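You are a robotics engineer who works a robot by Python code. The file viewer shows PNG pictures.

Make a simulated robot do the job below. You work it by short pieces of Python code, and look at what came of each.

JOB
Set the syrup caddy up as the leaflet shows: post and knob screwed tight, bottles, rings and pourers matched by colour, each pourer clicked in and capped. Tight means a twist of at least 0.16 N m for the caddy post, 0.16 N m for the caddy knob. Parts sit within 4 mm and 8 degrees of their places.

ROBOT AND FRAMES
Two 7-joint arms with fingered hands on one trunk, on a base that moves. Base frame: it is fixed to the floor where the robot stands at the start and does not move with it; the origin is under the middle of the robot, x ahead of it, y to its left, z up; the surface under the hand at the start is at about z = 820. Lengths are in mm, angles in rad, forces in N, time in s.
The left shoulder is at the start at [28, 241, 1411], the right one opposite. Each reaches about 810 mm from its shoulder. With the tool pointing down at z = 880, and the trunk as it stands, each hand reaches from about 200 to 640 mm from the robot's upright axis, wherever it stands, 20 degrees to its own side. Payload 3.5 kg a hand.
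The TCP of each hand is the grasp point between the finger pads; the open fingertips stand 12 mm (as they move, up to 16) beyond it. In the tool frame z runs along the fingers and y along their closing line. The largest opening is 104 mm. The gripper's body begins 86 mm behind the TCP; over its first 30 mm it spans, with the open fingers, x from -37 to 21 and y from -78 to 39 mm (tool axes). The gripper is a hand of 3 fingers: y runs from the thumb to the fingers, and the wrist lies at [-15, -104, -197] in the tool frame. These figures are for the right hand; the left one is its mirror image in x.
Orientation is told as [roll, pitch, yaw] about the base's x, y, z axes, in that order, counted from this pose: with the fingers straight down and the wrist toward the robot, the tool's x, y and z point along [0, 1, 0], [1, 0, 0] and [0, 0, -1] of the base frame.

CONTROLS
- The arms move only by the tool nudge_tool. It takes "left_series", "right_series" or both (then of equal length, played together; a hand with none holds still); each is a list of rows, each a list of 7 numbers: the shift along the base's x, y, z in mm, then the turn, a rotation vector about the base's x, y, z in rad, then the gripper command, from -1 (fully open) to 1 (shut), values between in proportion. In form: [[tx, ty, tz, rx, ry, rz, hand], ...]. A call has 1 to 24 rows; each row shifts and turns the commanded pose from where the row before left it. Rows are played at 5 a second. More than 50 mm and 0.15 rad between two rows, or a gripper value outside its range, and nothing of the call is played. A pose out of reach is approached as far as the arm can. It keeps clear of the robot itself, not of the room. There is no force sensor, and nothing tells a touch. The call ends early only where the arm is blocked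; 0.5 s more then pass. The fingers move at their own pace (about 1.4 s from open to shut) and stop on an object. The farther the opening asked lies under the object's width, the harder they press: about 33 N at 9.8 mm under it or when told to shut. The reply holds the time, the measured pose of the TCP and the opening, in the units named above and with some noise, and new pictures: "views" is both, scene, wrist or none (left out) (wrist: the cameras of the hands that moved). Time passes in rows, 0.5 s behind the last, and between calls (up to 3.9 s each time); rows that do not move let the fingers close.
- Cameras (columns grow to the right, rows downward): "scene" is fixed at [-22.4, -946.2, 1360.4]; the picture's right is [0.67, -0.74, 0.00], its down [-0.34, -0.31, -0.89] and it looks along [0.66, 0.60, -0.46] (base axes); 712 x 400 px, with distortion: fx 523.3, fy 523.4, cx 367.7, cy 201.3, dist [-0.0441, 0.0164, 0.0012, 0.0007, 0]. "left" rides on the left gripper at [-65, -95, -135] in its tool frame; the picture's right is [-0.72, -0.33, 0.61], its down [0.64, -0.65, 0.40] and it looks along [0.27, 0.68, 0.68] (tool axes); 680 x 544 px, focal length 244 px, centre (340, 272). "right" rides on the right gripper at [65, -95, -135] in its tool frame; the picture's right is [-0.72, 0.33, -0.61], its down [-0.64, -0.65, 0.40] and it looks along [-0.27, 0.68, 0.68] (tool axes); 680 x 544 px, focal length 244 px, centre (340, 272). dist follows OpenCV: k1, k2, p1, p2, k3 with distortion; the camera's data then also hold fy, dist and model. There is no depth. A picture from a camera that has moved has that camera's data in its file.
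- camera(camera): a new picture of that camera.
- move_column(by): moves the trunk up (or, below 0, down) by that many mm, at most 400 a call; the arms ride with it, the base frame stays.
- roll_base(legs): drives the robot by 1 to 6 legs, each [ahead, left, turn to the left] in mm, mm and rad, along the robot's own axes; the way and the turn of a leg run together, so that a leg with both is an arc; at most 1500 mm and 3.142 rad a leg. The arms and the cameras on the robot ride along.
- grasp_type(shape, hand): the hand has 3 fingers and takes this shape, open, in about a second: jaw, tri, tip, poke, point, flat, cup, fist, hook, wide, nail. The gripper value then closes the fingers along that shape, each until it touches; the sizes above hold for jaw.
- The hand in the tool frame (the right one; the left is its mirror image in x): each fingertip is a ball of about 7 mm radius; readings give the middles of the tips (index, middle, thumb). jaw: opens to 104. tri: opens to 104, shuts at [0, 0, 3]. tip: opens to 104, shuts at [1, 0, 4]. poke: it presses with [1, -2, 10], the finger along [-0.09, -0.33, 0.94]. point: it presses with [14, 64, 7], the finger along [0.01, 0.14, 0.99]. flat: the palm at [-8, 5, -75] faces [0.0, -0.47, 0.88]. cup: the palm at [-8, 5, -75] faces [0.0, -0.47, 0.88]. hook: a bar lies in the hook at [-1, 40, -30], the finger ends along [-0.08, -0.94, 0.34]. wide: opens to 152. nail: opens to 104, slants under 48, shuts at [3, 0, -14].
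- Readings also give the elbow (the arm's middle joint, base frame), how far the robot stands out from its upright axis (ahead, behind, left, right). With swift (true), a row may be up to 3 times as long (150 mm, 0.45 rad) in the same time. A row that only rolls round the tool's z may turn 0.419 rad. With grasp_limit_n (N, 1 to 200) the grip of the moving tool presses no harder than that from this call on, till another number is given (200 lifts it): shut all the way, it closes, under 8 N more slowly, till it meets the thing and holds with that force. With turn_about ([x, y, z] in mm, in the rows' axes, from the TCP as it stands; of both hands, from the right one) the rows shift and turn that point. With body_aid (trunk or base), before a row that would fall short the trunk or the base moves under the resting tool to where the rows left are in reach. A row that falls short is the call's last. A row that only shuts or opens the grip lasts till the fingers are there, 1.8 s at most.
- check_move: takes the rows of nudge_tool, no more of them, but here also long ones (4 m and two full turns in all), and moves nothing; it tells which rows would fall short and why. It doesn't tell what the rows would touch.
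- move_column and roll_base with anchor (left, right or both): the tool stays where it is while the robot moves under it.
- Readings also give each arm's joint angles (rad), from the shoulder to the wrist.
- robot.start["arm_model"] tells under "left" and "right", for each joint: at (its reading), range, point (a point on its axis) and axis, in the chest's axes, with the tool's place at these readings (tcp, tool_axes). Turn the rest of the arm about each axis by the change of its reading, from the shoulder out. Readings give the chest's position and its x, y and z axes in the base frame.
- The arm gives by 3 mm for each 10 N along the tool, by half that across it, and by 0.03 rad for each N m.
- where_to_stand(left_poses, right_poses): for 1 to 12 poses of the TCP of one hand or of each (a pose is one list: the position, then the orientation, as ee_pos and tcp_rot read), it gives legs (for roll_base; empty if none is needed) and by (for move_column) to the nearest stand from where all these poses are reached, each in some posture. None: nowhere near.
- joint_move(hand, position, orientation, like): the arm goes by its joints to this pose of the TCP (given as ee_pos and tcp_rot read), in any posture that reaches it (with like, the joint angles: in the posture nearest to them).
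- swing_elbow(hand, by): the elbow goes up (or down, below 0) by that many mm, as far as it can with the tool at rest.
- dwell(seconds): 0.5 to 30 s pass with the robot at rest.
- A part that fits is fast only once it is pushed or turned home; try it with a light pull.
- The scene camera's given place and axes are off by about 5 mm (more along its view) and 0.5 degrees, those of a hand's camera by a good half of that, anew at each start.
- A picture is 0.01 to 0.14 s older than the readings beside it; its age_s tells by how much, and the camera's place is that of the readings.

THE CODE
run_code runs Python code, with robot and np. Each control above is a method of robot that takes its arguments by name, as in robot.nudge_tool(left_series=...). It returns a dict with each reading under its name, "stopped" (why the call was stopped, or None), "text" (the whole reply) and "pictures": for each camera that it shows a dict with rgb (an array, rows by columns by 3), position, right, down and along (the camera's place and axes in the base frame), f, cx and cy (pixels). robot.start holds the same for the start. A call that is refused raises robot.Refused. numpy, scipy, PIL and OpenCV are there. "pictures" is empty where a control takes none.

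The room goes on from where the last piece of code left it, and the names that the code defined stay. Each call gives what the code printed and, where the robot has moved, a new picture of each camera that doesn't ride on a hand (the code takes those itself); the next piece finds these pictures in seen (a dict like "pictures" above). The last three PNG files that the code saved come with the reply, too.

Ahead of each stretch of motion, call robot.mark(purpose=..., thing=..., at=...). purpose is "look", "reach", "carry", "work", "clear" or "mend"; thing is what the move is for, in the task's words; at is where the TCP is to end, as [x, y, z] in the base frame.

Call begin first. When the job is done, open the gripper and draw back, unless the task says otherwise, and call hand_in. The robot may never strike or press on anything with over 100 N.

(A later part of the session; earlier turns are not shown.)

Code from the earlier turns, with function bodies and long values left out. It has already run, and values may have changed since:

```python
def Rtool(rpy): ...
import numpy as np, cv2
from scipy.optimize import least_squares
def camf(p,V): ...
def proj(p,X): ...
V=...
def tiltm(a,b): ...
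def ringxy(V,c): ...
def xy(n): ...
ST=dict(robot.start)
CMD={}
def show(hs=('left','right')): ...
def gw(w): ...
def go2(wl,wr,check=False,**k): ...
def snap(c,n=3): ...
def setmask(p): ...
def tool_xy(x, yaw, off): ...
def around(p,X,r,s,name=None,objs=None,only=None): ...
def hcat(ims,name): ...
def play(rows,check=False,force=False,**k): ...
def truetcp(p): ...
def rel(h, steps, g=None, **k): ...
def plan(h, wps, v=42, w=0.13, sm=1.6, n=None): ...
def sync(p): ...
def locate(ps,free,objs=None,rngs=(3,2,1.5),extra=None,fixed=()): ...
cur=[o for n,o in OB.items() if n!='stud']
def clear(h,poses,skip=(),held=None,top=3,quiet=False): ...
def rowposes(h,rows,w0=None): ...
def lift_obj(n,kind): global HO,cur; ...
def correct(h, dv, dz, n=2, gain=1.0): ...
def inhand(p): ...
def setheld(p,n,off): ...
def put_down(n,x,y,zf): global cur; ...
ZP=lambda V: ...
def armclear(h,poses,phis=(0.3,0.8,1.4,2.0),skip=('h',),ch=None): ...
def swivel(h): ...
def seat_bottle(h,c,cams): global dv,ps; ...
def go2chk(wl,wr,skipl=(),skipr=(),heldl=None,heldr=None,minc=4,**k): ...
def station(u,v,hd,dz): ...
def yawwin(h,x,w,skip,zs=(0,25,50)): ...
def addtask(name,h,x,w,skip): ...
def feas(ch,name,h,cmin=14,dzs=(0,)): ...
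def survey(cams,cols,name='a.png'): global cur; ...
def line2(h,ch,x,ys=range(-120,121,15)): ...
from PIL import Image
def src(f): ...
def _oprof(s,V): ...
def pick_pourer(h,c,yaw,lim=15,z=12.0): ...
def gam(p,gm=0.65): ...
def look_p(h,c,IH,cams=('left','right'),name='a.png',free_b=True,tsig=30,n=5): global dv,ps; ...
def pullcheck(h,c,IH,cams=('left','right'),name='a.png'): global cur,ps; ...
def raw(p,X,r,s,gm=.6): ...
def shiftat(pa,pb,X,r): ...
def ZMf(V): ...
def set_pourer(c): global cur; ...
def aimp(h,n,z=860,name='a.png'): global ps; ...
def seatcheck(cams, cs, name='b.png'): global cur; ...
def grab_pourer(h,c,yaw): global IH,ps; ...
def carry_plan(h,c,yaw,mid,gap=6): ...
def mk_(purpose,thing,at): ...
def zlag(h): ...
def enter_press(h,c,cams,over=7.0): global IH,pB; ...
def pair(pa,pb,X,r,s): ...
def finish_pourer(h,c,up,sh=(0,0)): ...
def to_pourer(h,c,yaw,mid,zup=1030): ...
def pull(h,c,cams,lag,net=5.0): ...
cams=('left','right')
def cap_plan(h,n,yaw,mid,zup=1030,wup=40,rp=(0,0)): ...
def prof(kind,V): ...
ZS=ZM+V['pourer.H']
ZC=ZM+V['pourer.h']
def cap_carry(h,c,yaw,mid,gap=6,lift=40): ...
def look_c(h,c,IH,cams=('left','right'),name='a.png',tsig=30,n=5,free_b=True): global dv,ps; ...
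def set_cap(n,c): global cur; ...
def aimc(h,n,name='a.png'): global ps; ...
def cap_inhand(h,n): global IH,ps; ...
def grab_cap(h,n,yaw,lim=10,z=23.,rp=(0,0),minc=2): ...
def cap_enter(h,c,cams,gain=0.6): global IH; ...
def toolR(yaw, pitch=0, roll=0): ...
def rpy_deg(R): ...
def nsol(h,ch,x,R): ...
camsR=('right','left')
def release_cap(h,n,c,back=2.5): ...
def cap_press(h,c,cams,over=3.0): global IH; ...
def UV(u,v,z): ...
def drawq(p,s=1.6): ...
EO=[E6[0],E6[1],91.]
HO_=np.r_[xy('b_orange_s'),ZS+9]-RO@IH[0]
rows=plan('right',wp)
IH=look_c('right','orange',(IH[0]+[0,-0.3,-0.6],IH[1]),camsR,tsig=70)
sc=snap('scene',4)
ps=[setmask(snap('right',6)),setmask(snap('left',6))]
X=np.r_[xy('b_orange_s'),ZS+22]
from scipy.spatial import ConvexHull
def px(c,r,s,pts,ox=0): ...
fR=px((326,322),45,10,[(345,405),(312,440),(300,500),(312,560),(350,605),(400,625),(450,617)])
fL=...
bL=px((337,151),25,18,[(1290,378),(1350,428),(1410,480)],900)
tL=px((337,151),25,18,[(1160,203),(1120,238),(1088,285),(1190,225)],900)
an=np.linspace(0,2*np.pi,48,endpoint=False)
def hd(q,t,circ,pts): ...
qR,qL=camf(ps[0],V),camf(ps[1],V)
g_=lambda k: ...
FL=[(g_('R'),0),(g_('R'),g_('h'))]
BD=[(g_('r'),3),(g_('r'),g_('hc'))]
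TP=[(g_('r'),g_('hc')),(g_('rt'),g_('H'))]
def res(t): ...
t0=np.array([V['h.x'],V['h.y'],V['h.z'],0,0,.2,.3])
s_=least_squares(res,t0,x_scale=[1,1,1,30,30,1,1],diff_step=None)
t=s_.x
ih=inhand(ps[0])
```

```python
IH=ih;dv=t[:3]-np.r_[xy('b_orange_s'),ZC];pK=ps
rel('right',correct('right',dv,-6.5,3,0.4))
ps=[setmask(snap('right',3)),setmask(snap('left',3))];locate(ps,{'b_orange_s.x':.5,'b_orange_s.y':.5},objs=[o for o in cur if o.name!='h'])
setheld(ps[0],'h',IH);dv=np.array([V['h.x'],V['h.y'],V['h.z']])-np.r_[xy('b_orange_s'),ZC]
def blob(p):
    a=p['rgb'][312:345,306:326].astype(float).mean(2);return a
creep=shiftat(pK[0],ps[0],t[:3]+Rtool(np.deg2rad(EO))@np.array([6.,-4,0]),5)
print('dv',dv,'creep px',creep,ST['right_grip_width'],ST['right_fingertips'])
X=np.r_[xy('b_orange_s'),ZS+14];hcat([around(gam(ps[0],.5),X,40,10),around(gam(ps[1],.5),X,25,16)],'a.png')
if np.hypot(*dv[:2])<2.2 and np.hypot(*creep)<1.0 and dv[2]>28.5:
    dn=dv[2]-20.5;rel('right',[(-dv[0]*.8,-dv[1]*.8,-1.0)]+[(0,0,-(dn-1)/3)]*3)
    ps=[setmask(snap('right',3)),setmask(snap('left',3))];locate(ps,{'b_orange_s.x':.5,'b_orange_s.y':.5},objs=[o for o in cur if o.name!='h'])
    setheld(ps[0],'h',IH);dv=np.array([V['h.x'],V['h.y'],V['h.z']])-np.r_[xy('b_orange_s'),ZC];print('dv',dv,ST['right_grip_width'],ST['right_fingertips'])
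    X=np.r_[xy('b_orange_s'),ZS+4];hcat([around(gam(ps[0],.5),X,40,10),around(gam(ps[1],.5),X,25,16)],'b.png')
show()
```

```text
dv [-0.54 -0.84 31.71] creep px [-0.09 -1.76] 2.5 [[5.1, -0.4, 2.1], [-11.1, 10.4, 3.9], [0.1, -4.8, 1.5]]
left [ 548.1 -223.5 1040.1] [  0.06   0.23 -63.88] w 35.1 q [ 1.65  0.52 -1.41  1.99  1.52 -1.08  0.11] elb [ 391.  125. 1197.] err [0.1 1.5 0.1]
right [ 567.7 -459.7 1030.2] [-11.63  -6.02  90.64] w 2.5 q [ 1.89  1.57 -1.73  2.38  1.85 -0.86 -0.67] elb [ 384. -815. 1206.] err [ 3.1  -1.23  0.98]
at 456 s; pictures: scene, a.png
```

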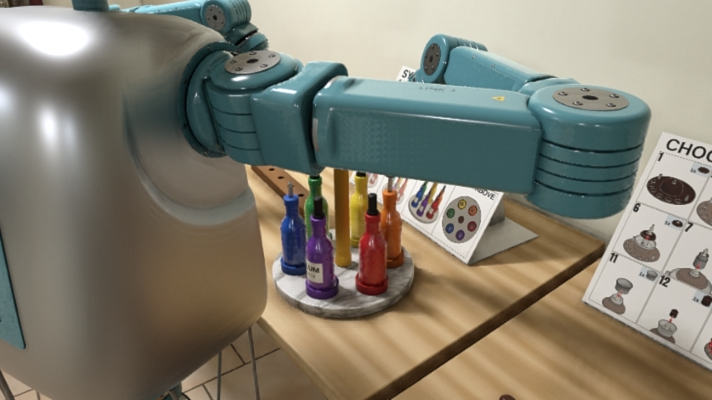

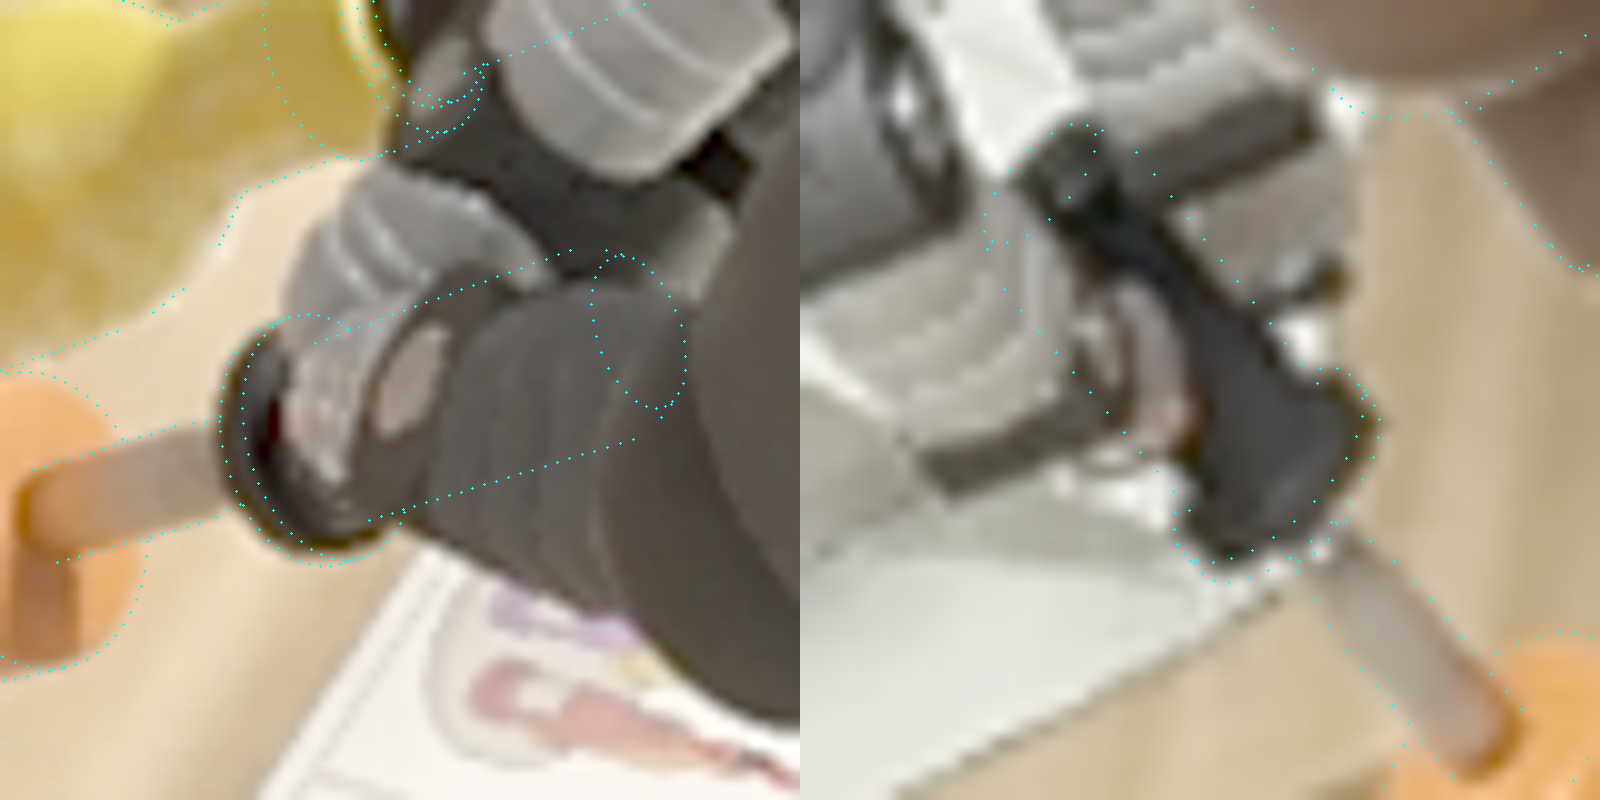

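```python
def relook(h,c,name):
    global ps,dv
    bn='b_%s_s'%c;ps=[setmask(snap(h,4)),setmask(snap('left' if h=='right' else 'right',4))];locate(ps,{bn+'.x':.7,bn+'.y':.7},objs=[o for o in cur if o.name!='h'])
    setheld(ps[0],'h',IH);dv=np.array([V['h.x'],V['h.y'],V['h.z']])-np.r_[xy(bn),ZC];print('dv',dv,ST[h+'_grip_width'],ST[h+'_fingertips'],'bottle',np.array(xy(bn))-ringxy(V,c),'tcp-cmd',truetcp(ps[0])[0]-CMD[h][0])
    X=np.r_[xy(bn),ZC+8+dv[2]*.7];hcat([around(gam(ps[0],.5),X,40,10),around(gam(ps[1],.5),X,25,16)],name)
rel('right',[(0.4,0.7,-1.5),(0,0,-3),(0,0,-3.5),(0,0,-3.5)]);relook('right','orange','a.png');show()
```

```text
dv [-1.17 -1.27 19.94] 1.9 [[6.2, 0.7, 2.9], [-11.7, 9.2, 4.0], [-0.3, -6.1, 1.9]] bottle [-1.37  0.94] tcp-cmd [ 1.5  -1.31 -0.14]
left [ 548.1 -223.6 1040.2] [  0.06   0.23 -63.88] w 35.1 q [ 1.65  0.52 -1.41  1.99  1.52 -1.08  0.11] elb [ 391.  125. 1197.] err [0.1 1.4 0.2]
right [ 565.6 -459.3 1017.9] [-11.63  -5.96  90.76] w 1.9 q [ 1.87  1.57 -1.75  2.38  1.83 -0.83 -0.67] elb [ 385. -817. 1206.] err [ 0.6  -1.53  0.18]
at 457 s; pictures: scene, a.png
```

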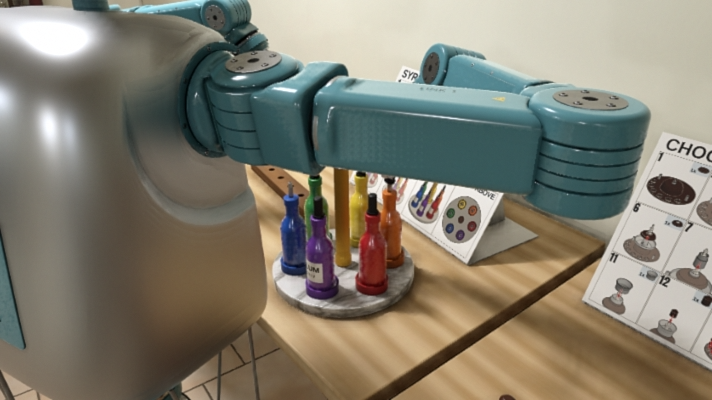

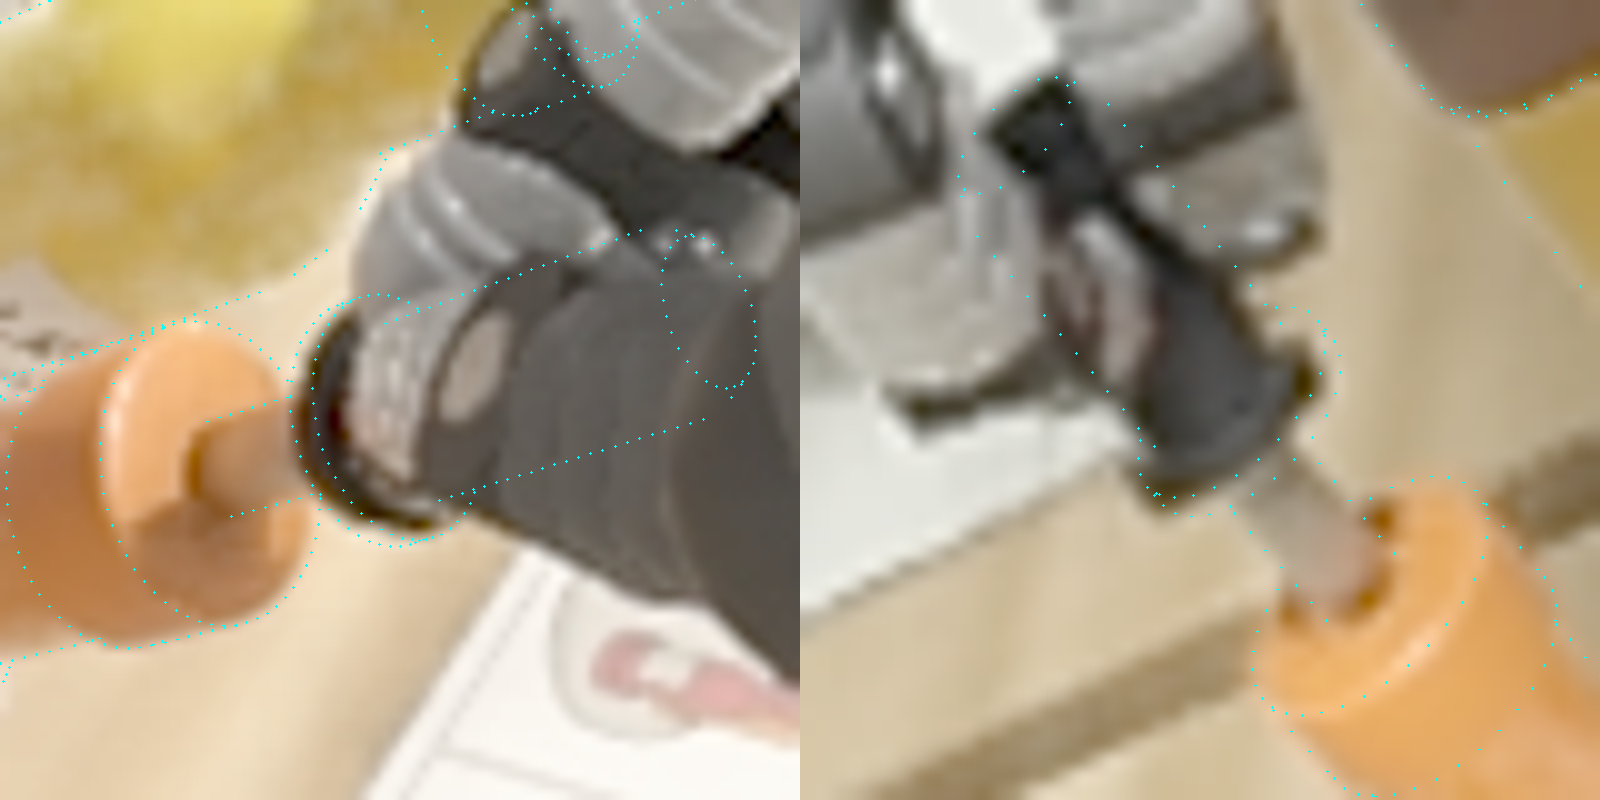

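```python
xt,Rt=truetcp(ps[0]);res=clear('right',[(xt+[1.2,1,-20.5],Rt,w) for w in(10,28)],skip=('h','ps_orange'),top=3)
if res[0][1][0]>5:
    mk_('work','cap',xt+[1,1,-20])
    rel('right',[(0.6,0.5,-3),(0.6,0.5,-3.5),(0,0,-4),(0,0,-4),(0,0,-3.5),(0,0,-2.7)],grasp_limit_n=5);relook('right','orange','a.png');show()
```

```text
clear: [('knob', 13.8, [568.0, -458.0, 997.0]), ('b_orange_s', 19.5, [568.0, -458.0, 997.0]), ('post', 20.8, [568.0, -458.0, 997.0])]
dv [ 0.41  2.44 -1.23] 0.0 [[6.2, 0.7, 2.9], [-12.3, 9.2, 4.3], [0.0, -6.7, 2.9]] bottle [-0.75 -0.6 ] tcp-cmd [ 2.48 -0.17 -0.62]
left [ 547.2 -223.7 1038.8] [  0.06   0.23 -63.88] w 35.1 q [ 1.65  0.52 -1.41  1.99  1.52 -1.08  0.11] elb [ 391.  125. 1197.] err [-0.8  1.3 -1.2]
right [ 567.  -458.5  997.8] [-11.52  -5.96  90.76] w 0.0 q [ 1.81  1.55 -1.78  2.37  1.77 -0.76 -0.69] elb [ 389. -815. 1200.] err [ 0.8  -1.73  0.78]
at 459 s; pictures: scene, a.png
```

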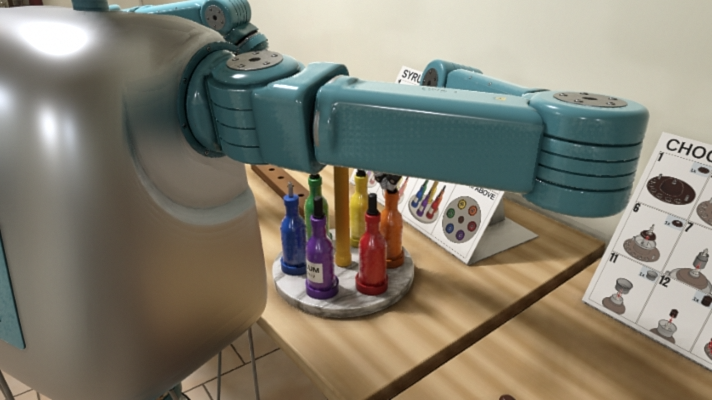

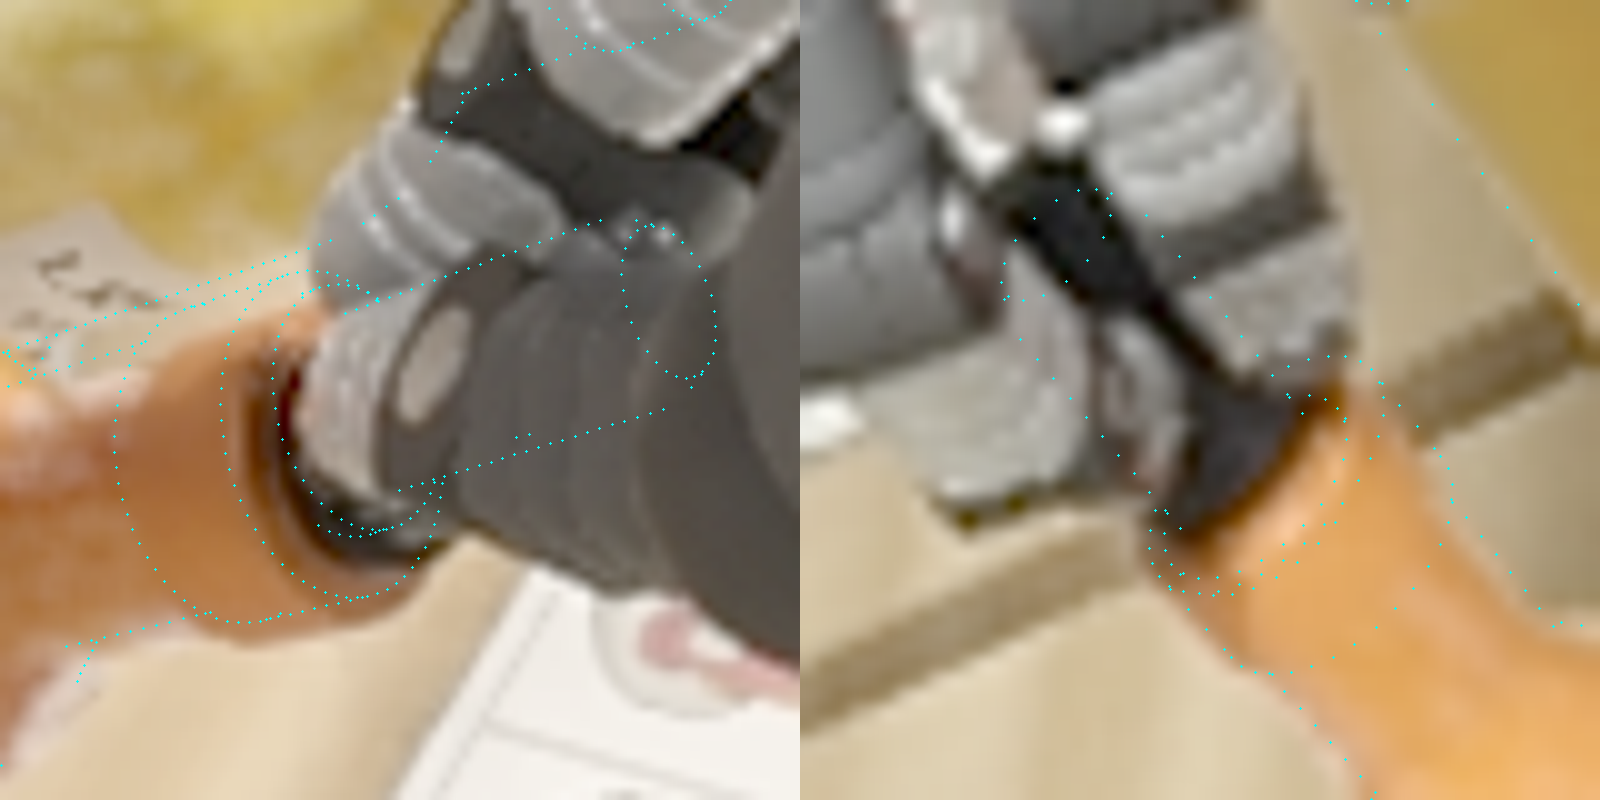

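```python
mk_('clear','cap',CMD['right'][0]+[25,-60,45])
play({'right':[[0,0,0,0,0,0,gw(w)] for w in(8,16,24,30)]});set_cap('c6','orange');show()
V['b_orange_s.x'],V['b_orange_s.y']=ringxy(V,'orange')+[-1,0]
ps=[setmask(snap('right',4)),setmask(snap('left',4))];locate(ps,{'b_orange_s.x':1.5,'b_orange_s.y':1.5},rngs=(5,4,3,2,1.5));print(np.array(xy('b_orange_s'))-ringxy(V,'orange'));sync(ps[0]);sync(ps[1])
X=np.r_[xy('b_orange_s'),ZC-20];hcat([around(gam(ps[0],.5),X,80,5),around(gam(ps[1],.5),X,50,8)],'a.png')
```

```text
left [ 547.3 -223.8 1038.8] [  0.06   0.23 -63.88] w 35.1 q [ 1.65  0.52 -1.41  1.99  1.52 -1.08  0.11] elb [ 391.  125. 1197.] err [-0.7  1.2 -1.2]
right [ 567.3 -458.7  997.3] [-11.63  -6.02  90.76] w 28.9 q [ 1.81  1.55 -1.78  2.37  1.77 -0.76 -0.69] elb [ 389. -815. 1200.] err [ 1.1  -1.93  0.28]
[-1.08 -0.55]
at 461 s; pictures: scene, a.png
```

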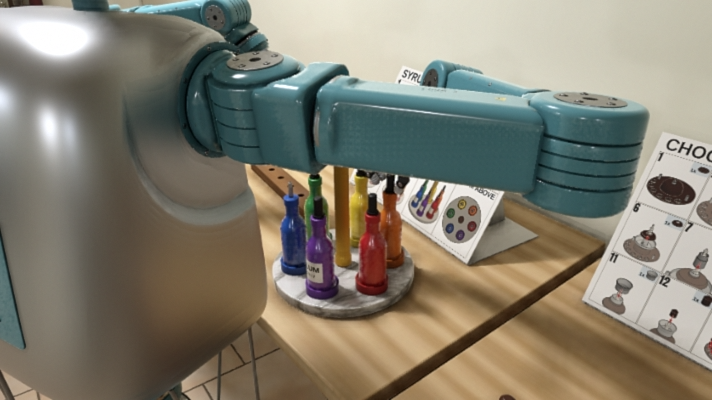

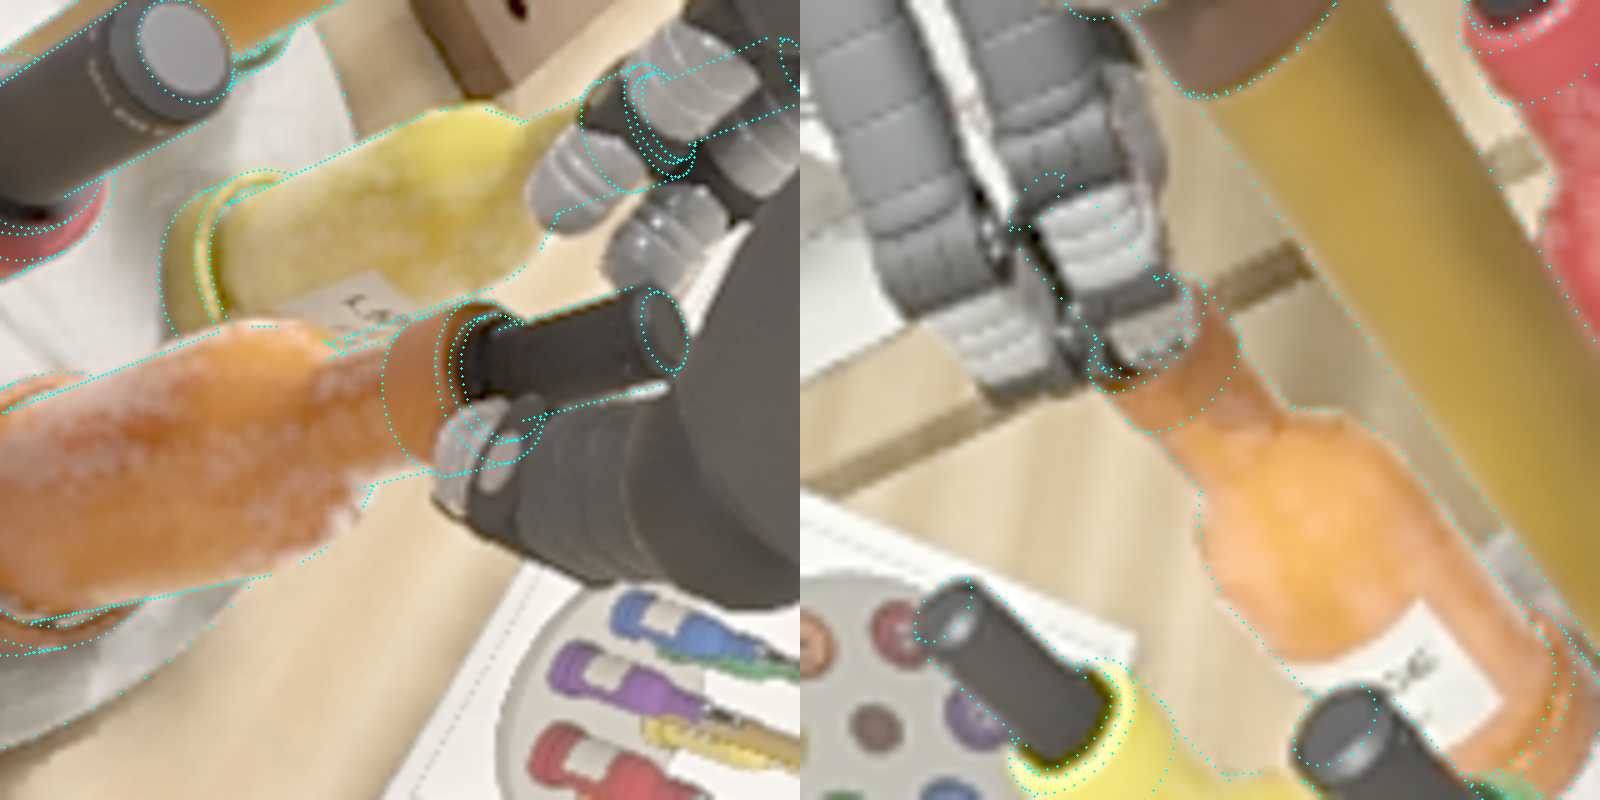

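```python
xr=CMD['right'][0];yaw=-88;g=tool_xy(xy('c1'),yaw,[2,0])
wr=[(xr+[3,0,42],None,34,20),([580,-560,1050],[0,0,88],36,30)]
wl=[([g[0]+30,g[1]-4,935],yaw+4,36),([*g,895],yaw,36,30),([*g,873],yaw,36,20)]
print(go2(wl,wr,True))
n=max(len(plan('left',wl)),len(plan('right',wr)));rr=plan('right',wr,n=n);clear('right',rowposes('right',rr),top=5);clear('right',rowposes('right',rr)[5:],top=5)
mk_('reach','cap',[*g,844]);go2chk(wl,wr,skipr=('cs_orange','ps_orange'));show();aimc('left','c1')
p_=setmask(snap('right',5));locate([p_],{});hcat([around(gam(p_),xy('cad')+[950],130,4)],'b.png')
```

```text
every row is in reach
left fingertips at the last pose, as now bent (base frame): [[402.0, -220.0, 870.0], [419.0, -219.0, 870.0], [406.0, -168.0, 871.0]]
right fingertips at the last pose, as now bent (base frame): [[573.0, -538.0, 1047.0], [590.0, -538.0, 1047.0], [577.0, -583.0, 1048.0]]
clear: [('cs_orange', 7.0, [569.0, -457.0, 998.0]), ('ps_orange', 10.7, [569.0, -457.0, 998.0]), ('knob', 13.7, [570.0, -457.0, 1006.0]), ('b_orange_s', 21.3, [569.0, -457.0, 998.0]), ('post', 21.4, [569.0, -457.0, 998.0])]
clear: [('knob', 15.0, [571.0, -458.0, 1027.0]), ('cs_orange', 15.1, [571.0, -458.0, 1027.0]), ('ps_orange', 20.5, [571.0, -458.0, 1027.0]), ('post', 32.4, [571.0, -458.0, 1027.0]), ('b_orange_s', 49.3, [571.0, -458.0, 1027.0])]
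clear: [('c1', 18.3, [408.0, -194.0, 873.0]), ('table', 41.6, [408.0, -194.0, 873.0]), ('cs_green', 62.1, [506.0, -214.0, 999.0])]
clear: [('knob', 13.7, [570.0, -457.0, 1006.0]), ('b_orange_s', 21.3, [569.0, -457.0, 998.0]), ('post', 21.4, [569.0, -457.0, 998.0])]
left [ 405.3 -194.1  874.2] [  0.23  -0.06 -87.78] w 35.1 q [ 1.27  0.76 -1.66  2.29  1.26 -0.87 -0.3 ] elb [ 317.  169. 1104.] err [-2.79 -0.34  1.2 ]
right [ 577.2 -561.8 1052.2] [-0.11  0.34 87.89] w 34.8 q [ 1.89  1.65 -1.59  2.1   2.12 -1.28 -0.85] elb [ 362. -822. 1204.] err [-2.8 -1.8  2.2]
c1 [ 410.08 -194.3 ] tcp [ 405.91 -195.59  872.86] vs reading [ 0.61 -1.49 -1.34]
at 463 s; pictures: scene, a.png, b.png
```

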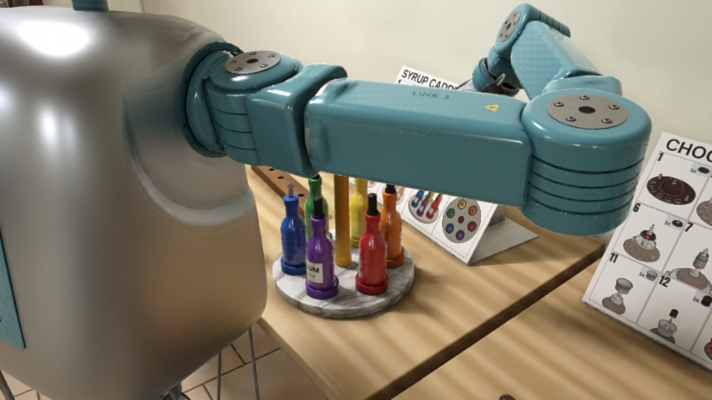

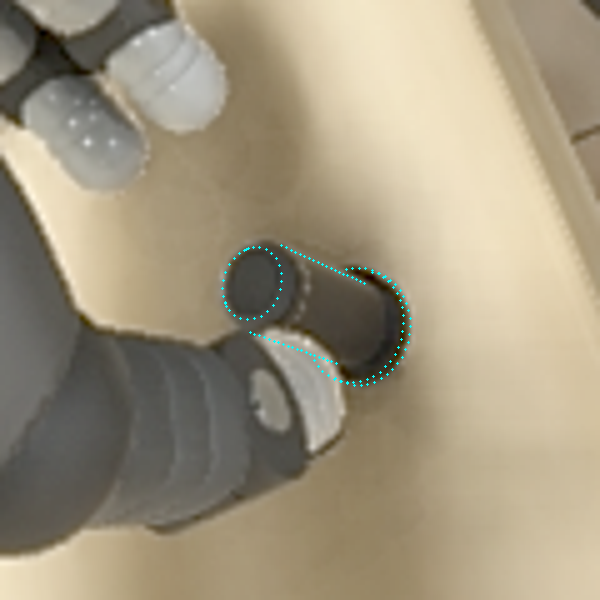

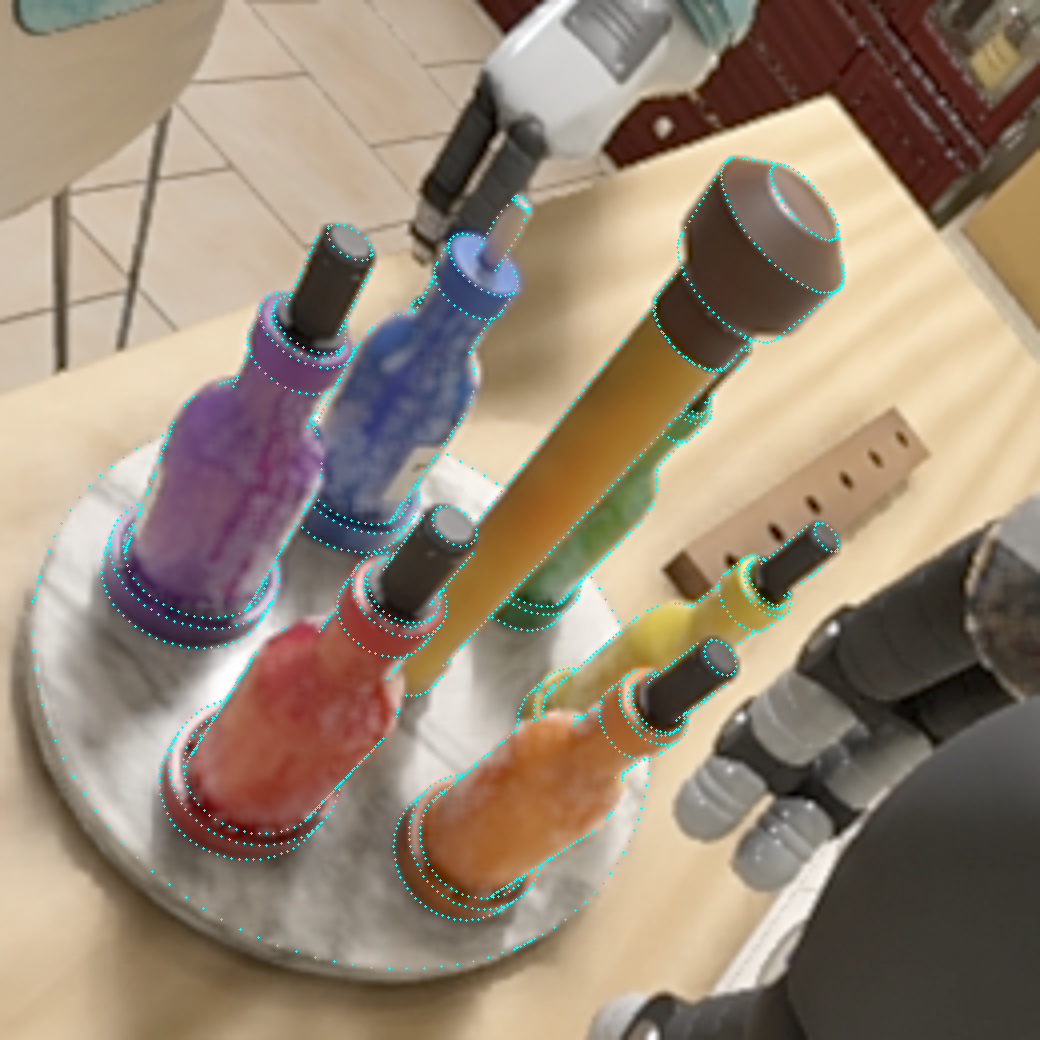

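```python
grab_cap('left','c1',-88,lim=9)
rows=cap_carry('left','blue',-98,[([420,-228,965],-92,None),([440,-300,1046],-97,None)],lift=25)
```

```text
clear: [('table', 12.5, [408.0, -194.0, 844.0]), ('plate', 74.3, [408.0, -194.0, 844.0]), ('b_blue_s', 87.2, [406.0, -195.0, 871.0])]
left [ 408.3 -193.1  845. ] [  0.23  -0.06 -87.78] w 6.9 q [ 1.22  0.76 -1.68  2.23  1.23 -0.83 -0.36] elb [ 312.  168. 1093.] err [0.44 0.77 1.14]
right [ 577.4 -561.7 1052.1] [-0.11  0.34 87.89] w 34.8 q [ 1.89  1.65 -1.59  2.1   2.11 -1.28 -0.85] elb [ 362. -822. 1204.] err [-2.6 -1.7  2.1]
[[-5.8, 9.8, 3.7], [10.8, 8.2, 4.4], [-0.3, -12.0, 3.0]]
in tool [ 0.87 -1.13 23.42] [-0.04  0.02 -1.  ] [1.63 0.37 0.43]
11 rows
clear: [('table', 22.5, [410.0, -196.0, 870.0]), ('ps_blue', 27.0, [444.0, -321.0, 1047.0]), ('knob', 48.9, [444.0, -321.0, 1047.0]), ('b_blue_s', 56.1, [444.0, -321.0, 1047.0]), ('post', 69.1, [444.0, -321.0, 1047.0]), ('cs_green', 70.5, [441.0, -307.0, 1041.0])]
clear: [('knob', 29.1, [450.0, -351.0, 1034.0]), ('b_blue_s', 41.2, [450.0, -351.0, 1034.0]), ('post', 44.3, [450.0, -351.0, 1034.0])]
every row is in reach
left fingertips at the last pose, as now bent (base frame): [[442.0, -359.0, 1031.0], [459.0, -360.0, 1031.0], [451.0, -339.0, 1032.0]]
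{0.3: ('ps_blue', 142), 0.8: ('knob', 154), 1.4: ('knob', 154), 2.0: ('knob', 154)}
at 466 s; pictures: scene, a.png
```

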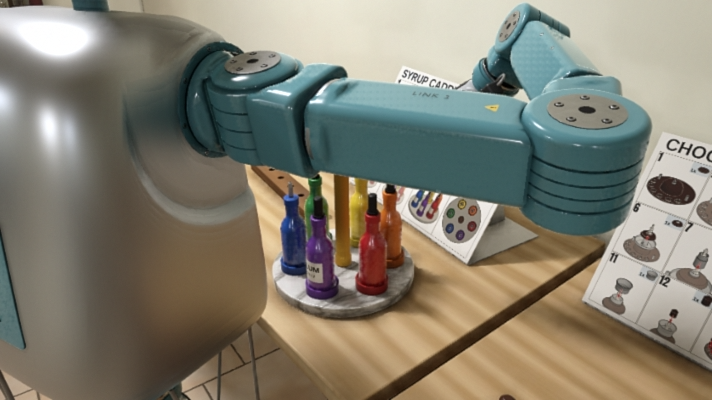

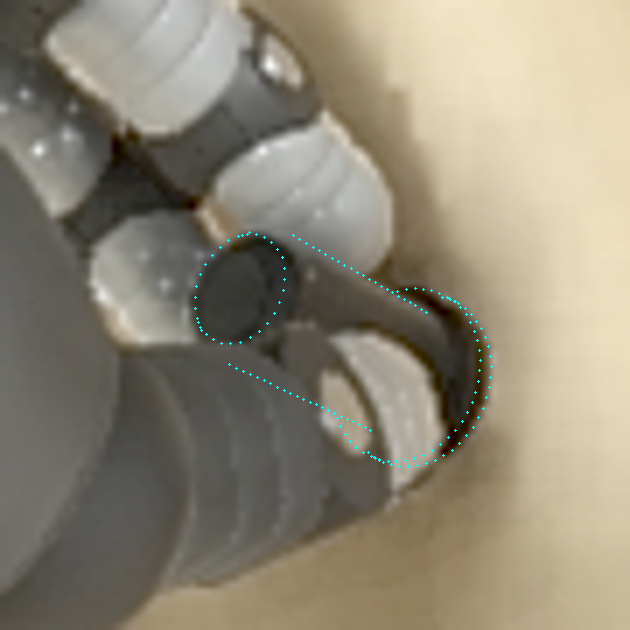

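```python
mk_('carry','cap',[*xy('b_blue_s'),1000])
play({'left':rows});show();print(ST['left_fingertips'])
IH=look_c('left','blue',(IH[0]+[0.3,-0.2,-0.8],IH[1]),cams)
```

```text
left [ 449.9 -350.1 1032.9] [  0.06   0.11 -97.86] w 4.7 q [ 1.64  0.15 -1.43  1.97  1.67 -1.08 -0.16] elb [ 447.   25. 1192.] err [ 0.16  1.25 -1.39]
right [ 577.3 -561.6 1052.2] [-0.11  0.34 87.89] w 34.8 q [ 1.89  1.65 -1.59  2.1   2.12 -1.29 -0.85] elb [ 363. -822. 1204.] err [-2.7 -1.6  2.2]
[[-5.1, 7.8, 3.9], [10.9, 7.0, 3.8], [-0.3, -12.0, 3.0]]
cap-seat [-0.38  0.33 31.83] over tip 4.8 tilt 6 -44 sd [0.21 0.3  0.29] in hand [ 1.3  -2.15 22.66] [-0.04  0.01 -1.  ] bottle [-0.33  1.23] tcp-cmd [-0.41  0.81 -1.96]
at 469 s; pictures: scene, a.png
```

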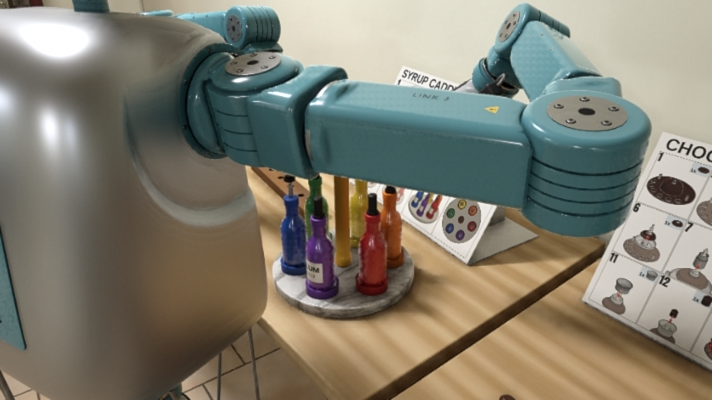

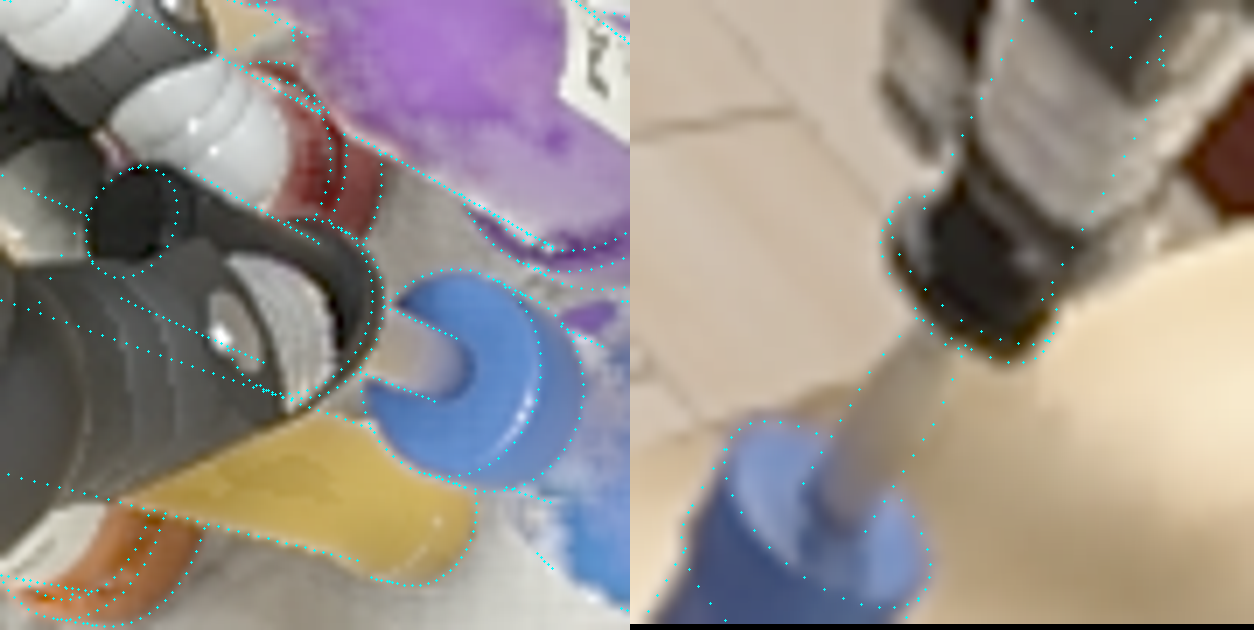

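```python
if cap_enter('left','blue',cams):
    lag=cap_press('left','blue',cams,3.0)
show()
```

```text
cap-seat [ 0.12  0.09 22.98] over tip -4.1 tilt -4 -18 sd [0.2 0.3 0.3] in hand [ 1.34 -2.29 22.68] [-0.04  0.01 -1.  ] bottle [-0.31  1.15] tcp-cmd [-0.44  0.8  -0.46]
cap-seat [ 0.    0.69 -0.25] over tip -27.3 tilt -20 -2 sd [0.22 0.33 0.35] in hand [ 1.2  -2.93 22.48] [-0.03 -0.   -1.  ] bottle [0.09 0.96] tcp-cmd [-0.03  0.64  2.6 ]
lag 3.061892150079757
left [ 449.9 -350.2 1000. ] [ -1.32  -0.74 -97.69] w 4.8 q [ 1.57  0.15 -1.48  1.95  1.62 -1.04 -0.2 ] elb [ 444.   30. 1166.] err [-0.78  1.43  2.48]
right [ 577.1 -561.6 1052.2] [-0.11  0.34 87.89] w 34.8 q [ 1.89  1.65 -1.59  2.1   2.12 -1.29 -0.85] elb [ 363. -822. 1204.] err [-2.9 -1.6  2.2]
at 471 s; pictures: scene, a.png, b.png
```

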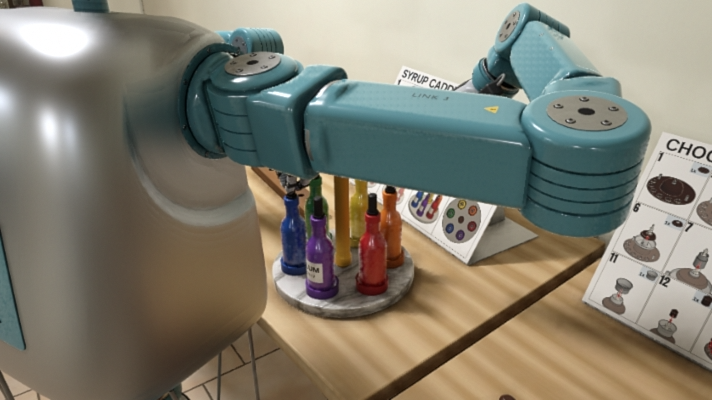

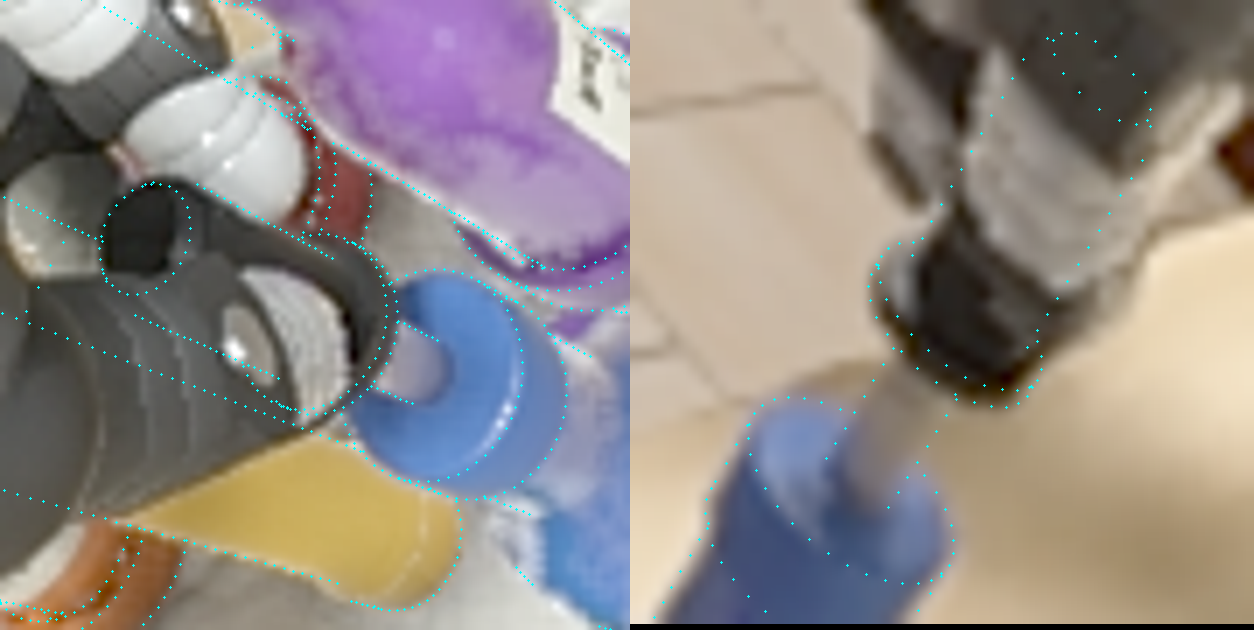

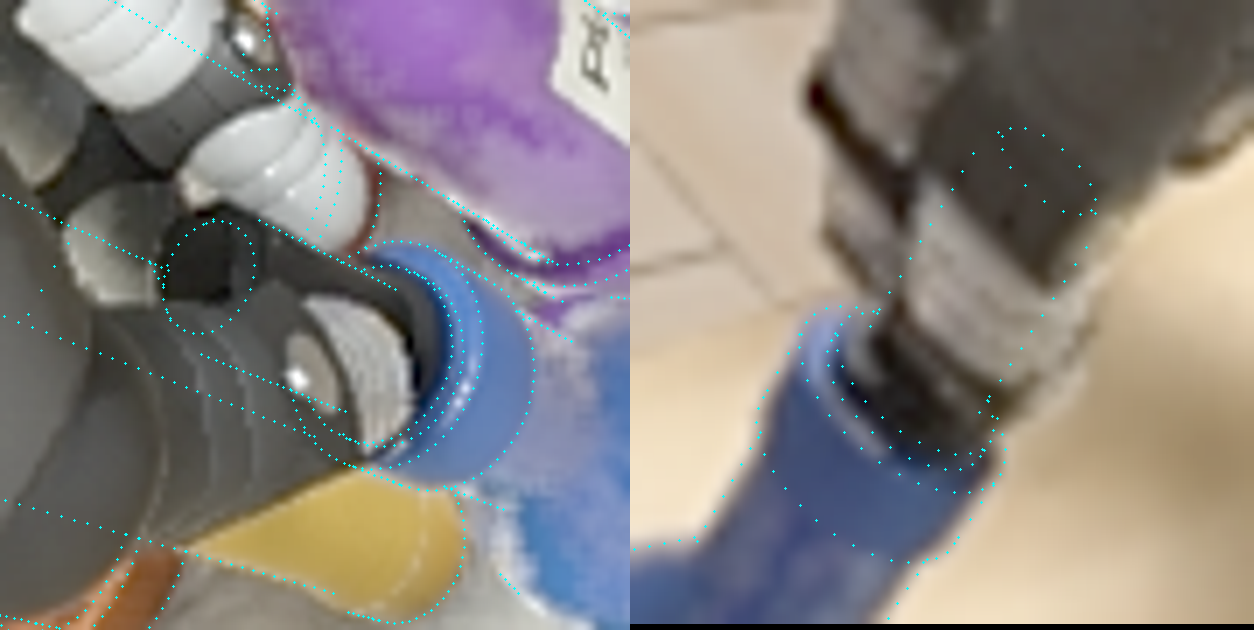

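```python
release_cap('left','c1','blue')
xl=CMD['left'][0];xr=CMD['right'][0]
wl=[([xl[0],xl[1],1042],None,36,24),([470,-280,1058],-94,60,36),([515,-185,1062],-85,100,36)]
wr=[([585,-665,1062],88,100,20)]
print(go2(wl,wr,True))
n=max(len(plan('left',wl)),len(plan('right',wr)));clear('left',rowposes('left',plan('left',wl,n=n))[3:],top=4)
mk_('clear','syrup caddy',[515,-185,1062]);go2chk(wl,wr,skipl=('cs_blue','ps_blue'),minc=8);show()
pl=setmask(snap('left',6));pr_=setmask(snap('right',6));locate([pl,pr_],{})
hcat([around(gam(pl),xy('cad')+[950],120,4),around(gam(pr_),xy('cad')+[950],120,4)],'a.png')
```

```text
every row is in reach
left fingertips at the last pose, as now bent (base frame): [[510.0, -207.0, 1059.0], [528.0, -206.0, 1059.0], [512.0, -160.0, 1060.0]]
right fingertips at the last pose, as now bent (base frame): [[578.0, -641.0, 1059.0], [595.0, -641.0, 1059.0], [582.0, -691.0, 1060.0]]
clear: [('cs_blue', 12.8, [451.0, -351.0, 1025.0]), ('ps_blue', 18.5, [451.0, -351.0, 1025.0]), ('knob', 25.0, [451.0, -351.0, 1025.0]), ('post', 38.1, [451.0, -351.0, 1025.0])]
clear: [('knob', 19.6, [451.0, -352.0, 1003.0]), ('b_blue_s', 27.6, [451.0, -352.0, 1003.0]), ('post', 34.8, [451.0, -352.0, 1003.0])]
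clear: [('cs_orange', 74.8, [580.0, -562.0, 1050.0]), ('ps_orange', 80.0, [580.0, -562.0, 1050.0]), ('cs_red', 84.9, [580.0, -562.0, 1050.0])]
left [ 513.  -183.  1062.7] [  0.29  -0.17 -84.8 ] w 93.9 q [ 1.63  0.63 -1.3   1.98  1.85 -1.2  -0.4 ] elb [ 369.  152. 1193.] err [-2.   2.   0.7]
right [ 583.5 -666.4 1061.3] [-0.11  0.34 87.89] w 96.9 q [ 1.93  1.76 -1.58  1.83  2.18 -1.54 -1.15] elb [ 328. -833. 1198.] err [-1.5 -1.4 -0.7]
at 475 s; pictures: scene, a.png
```

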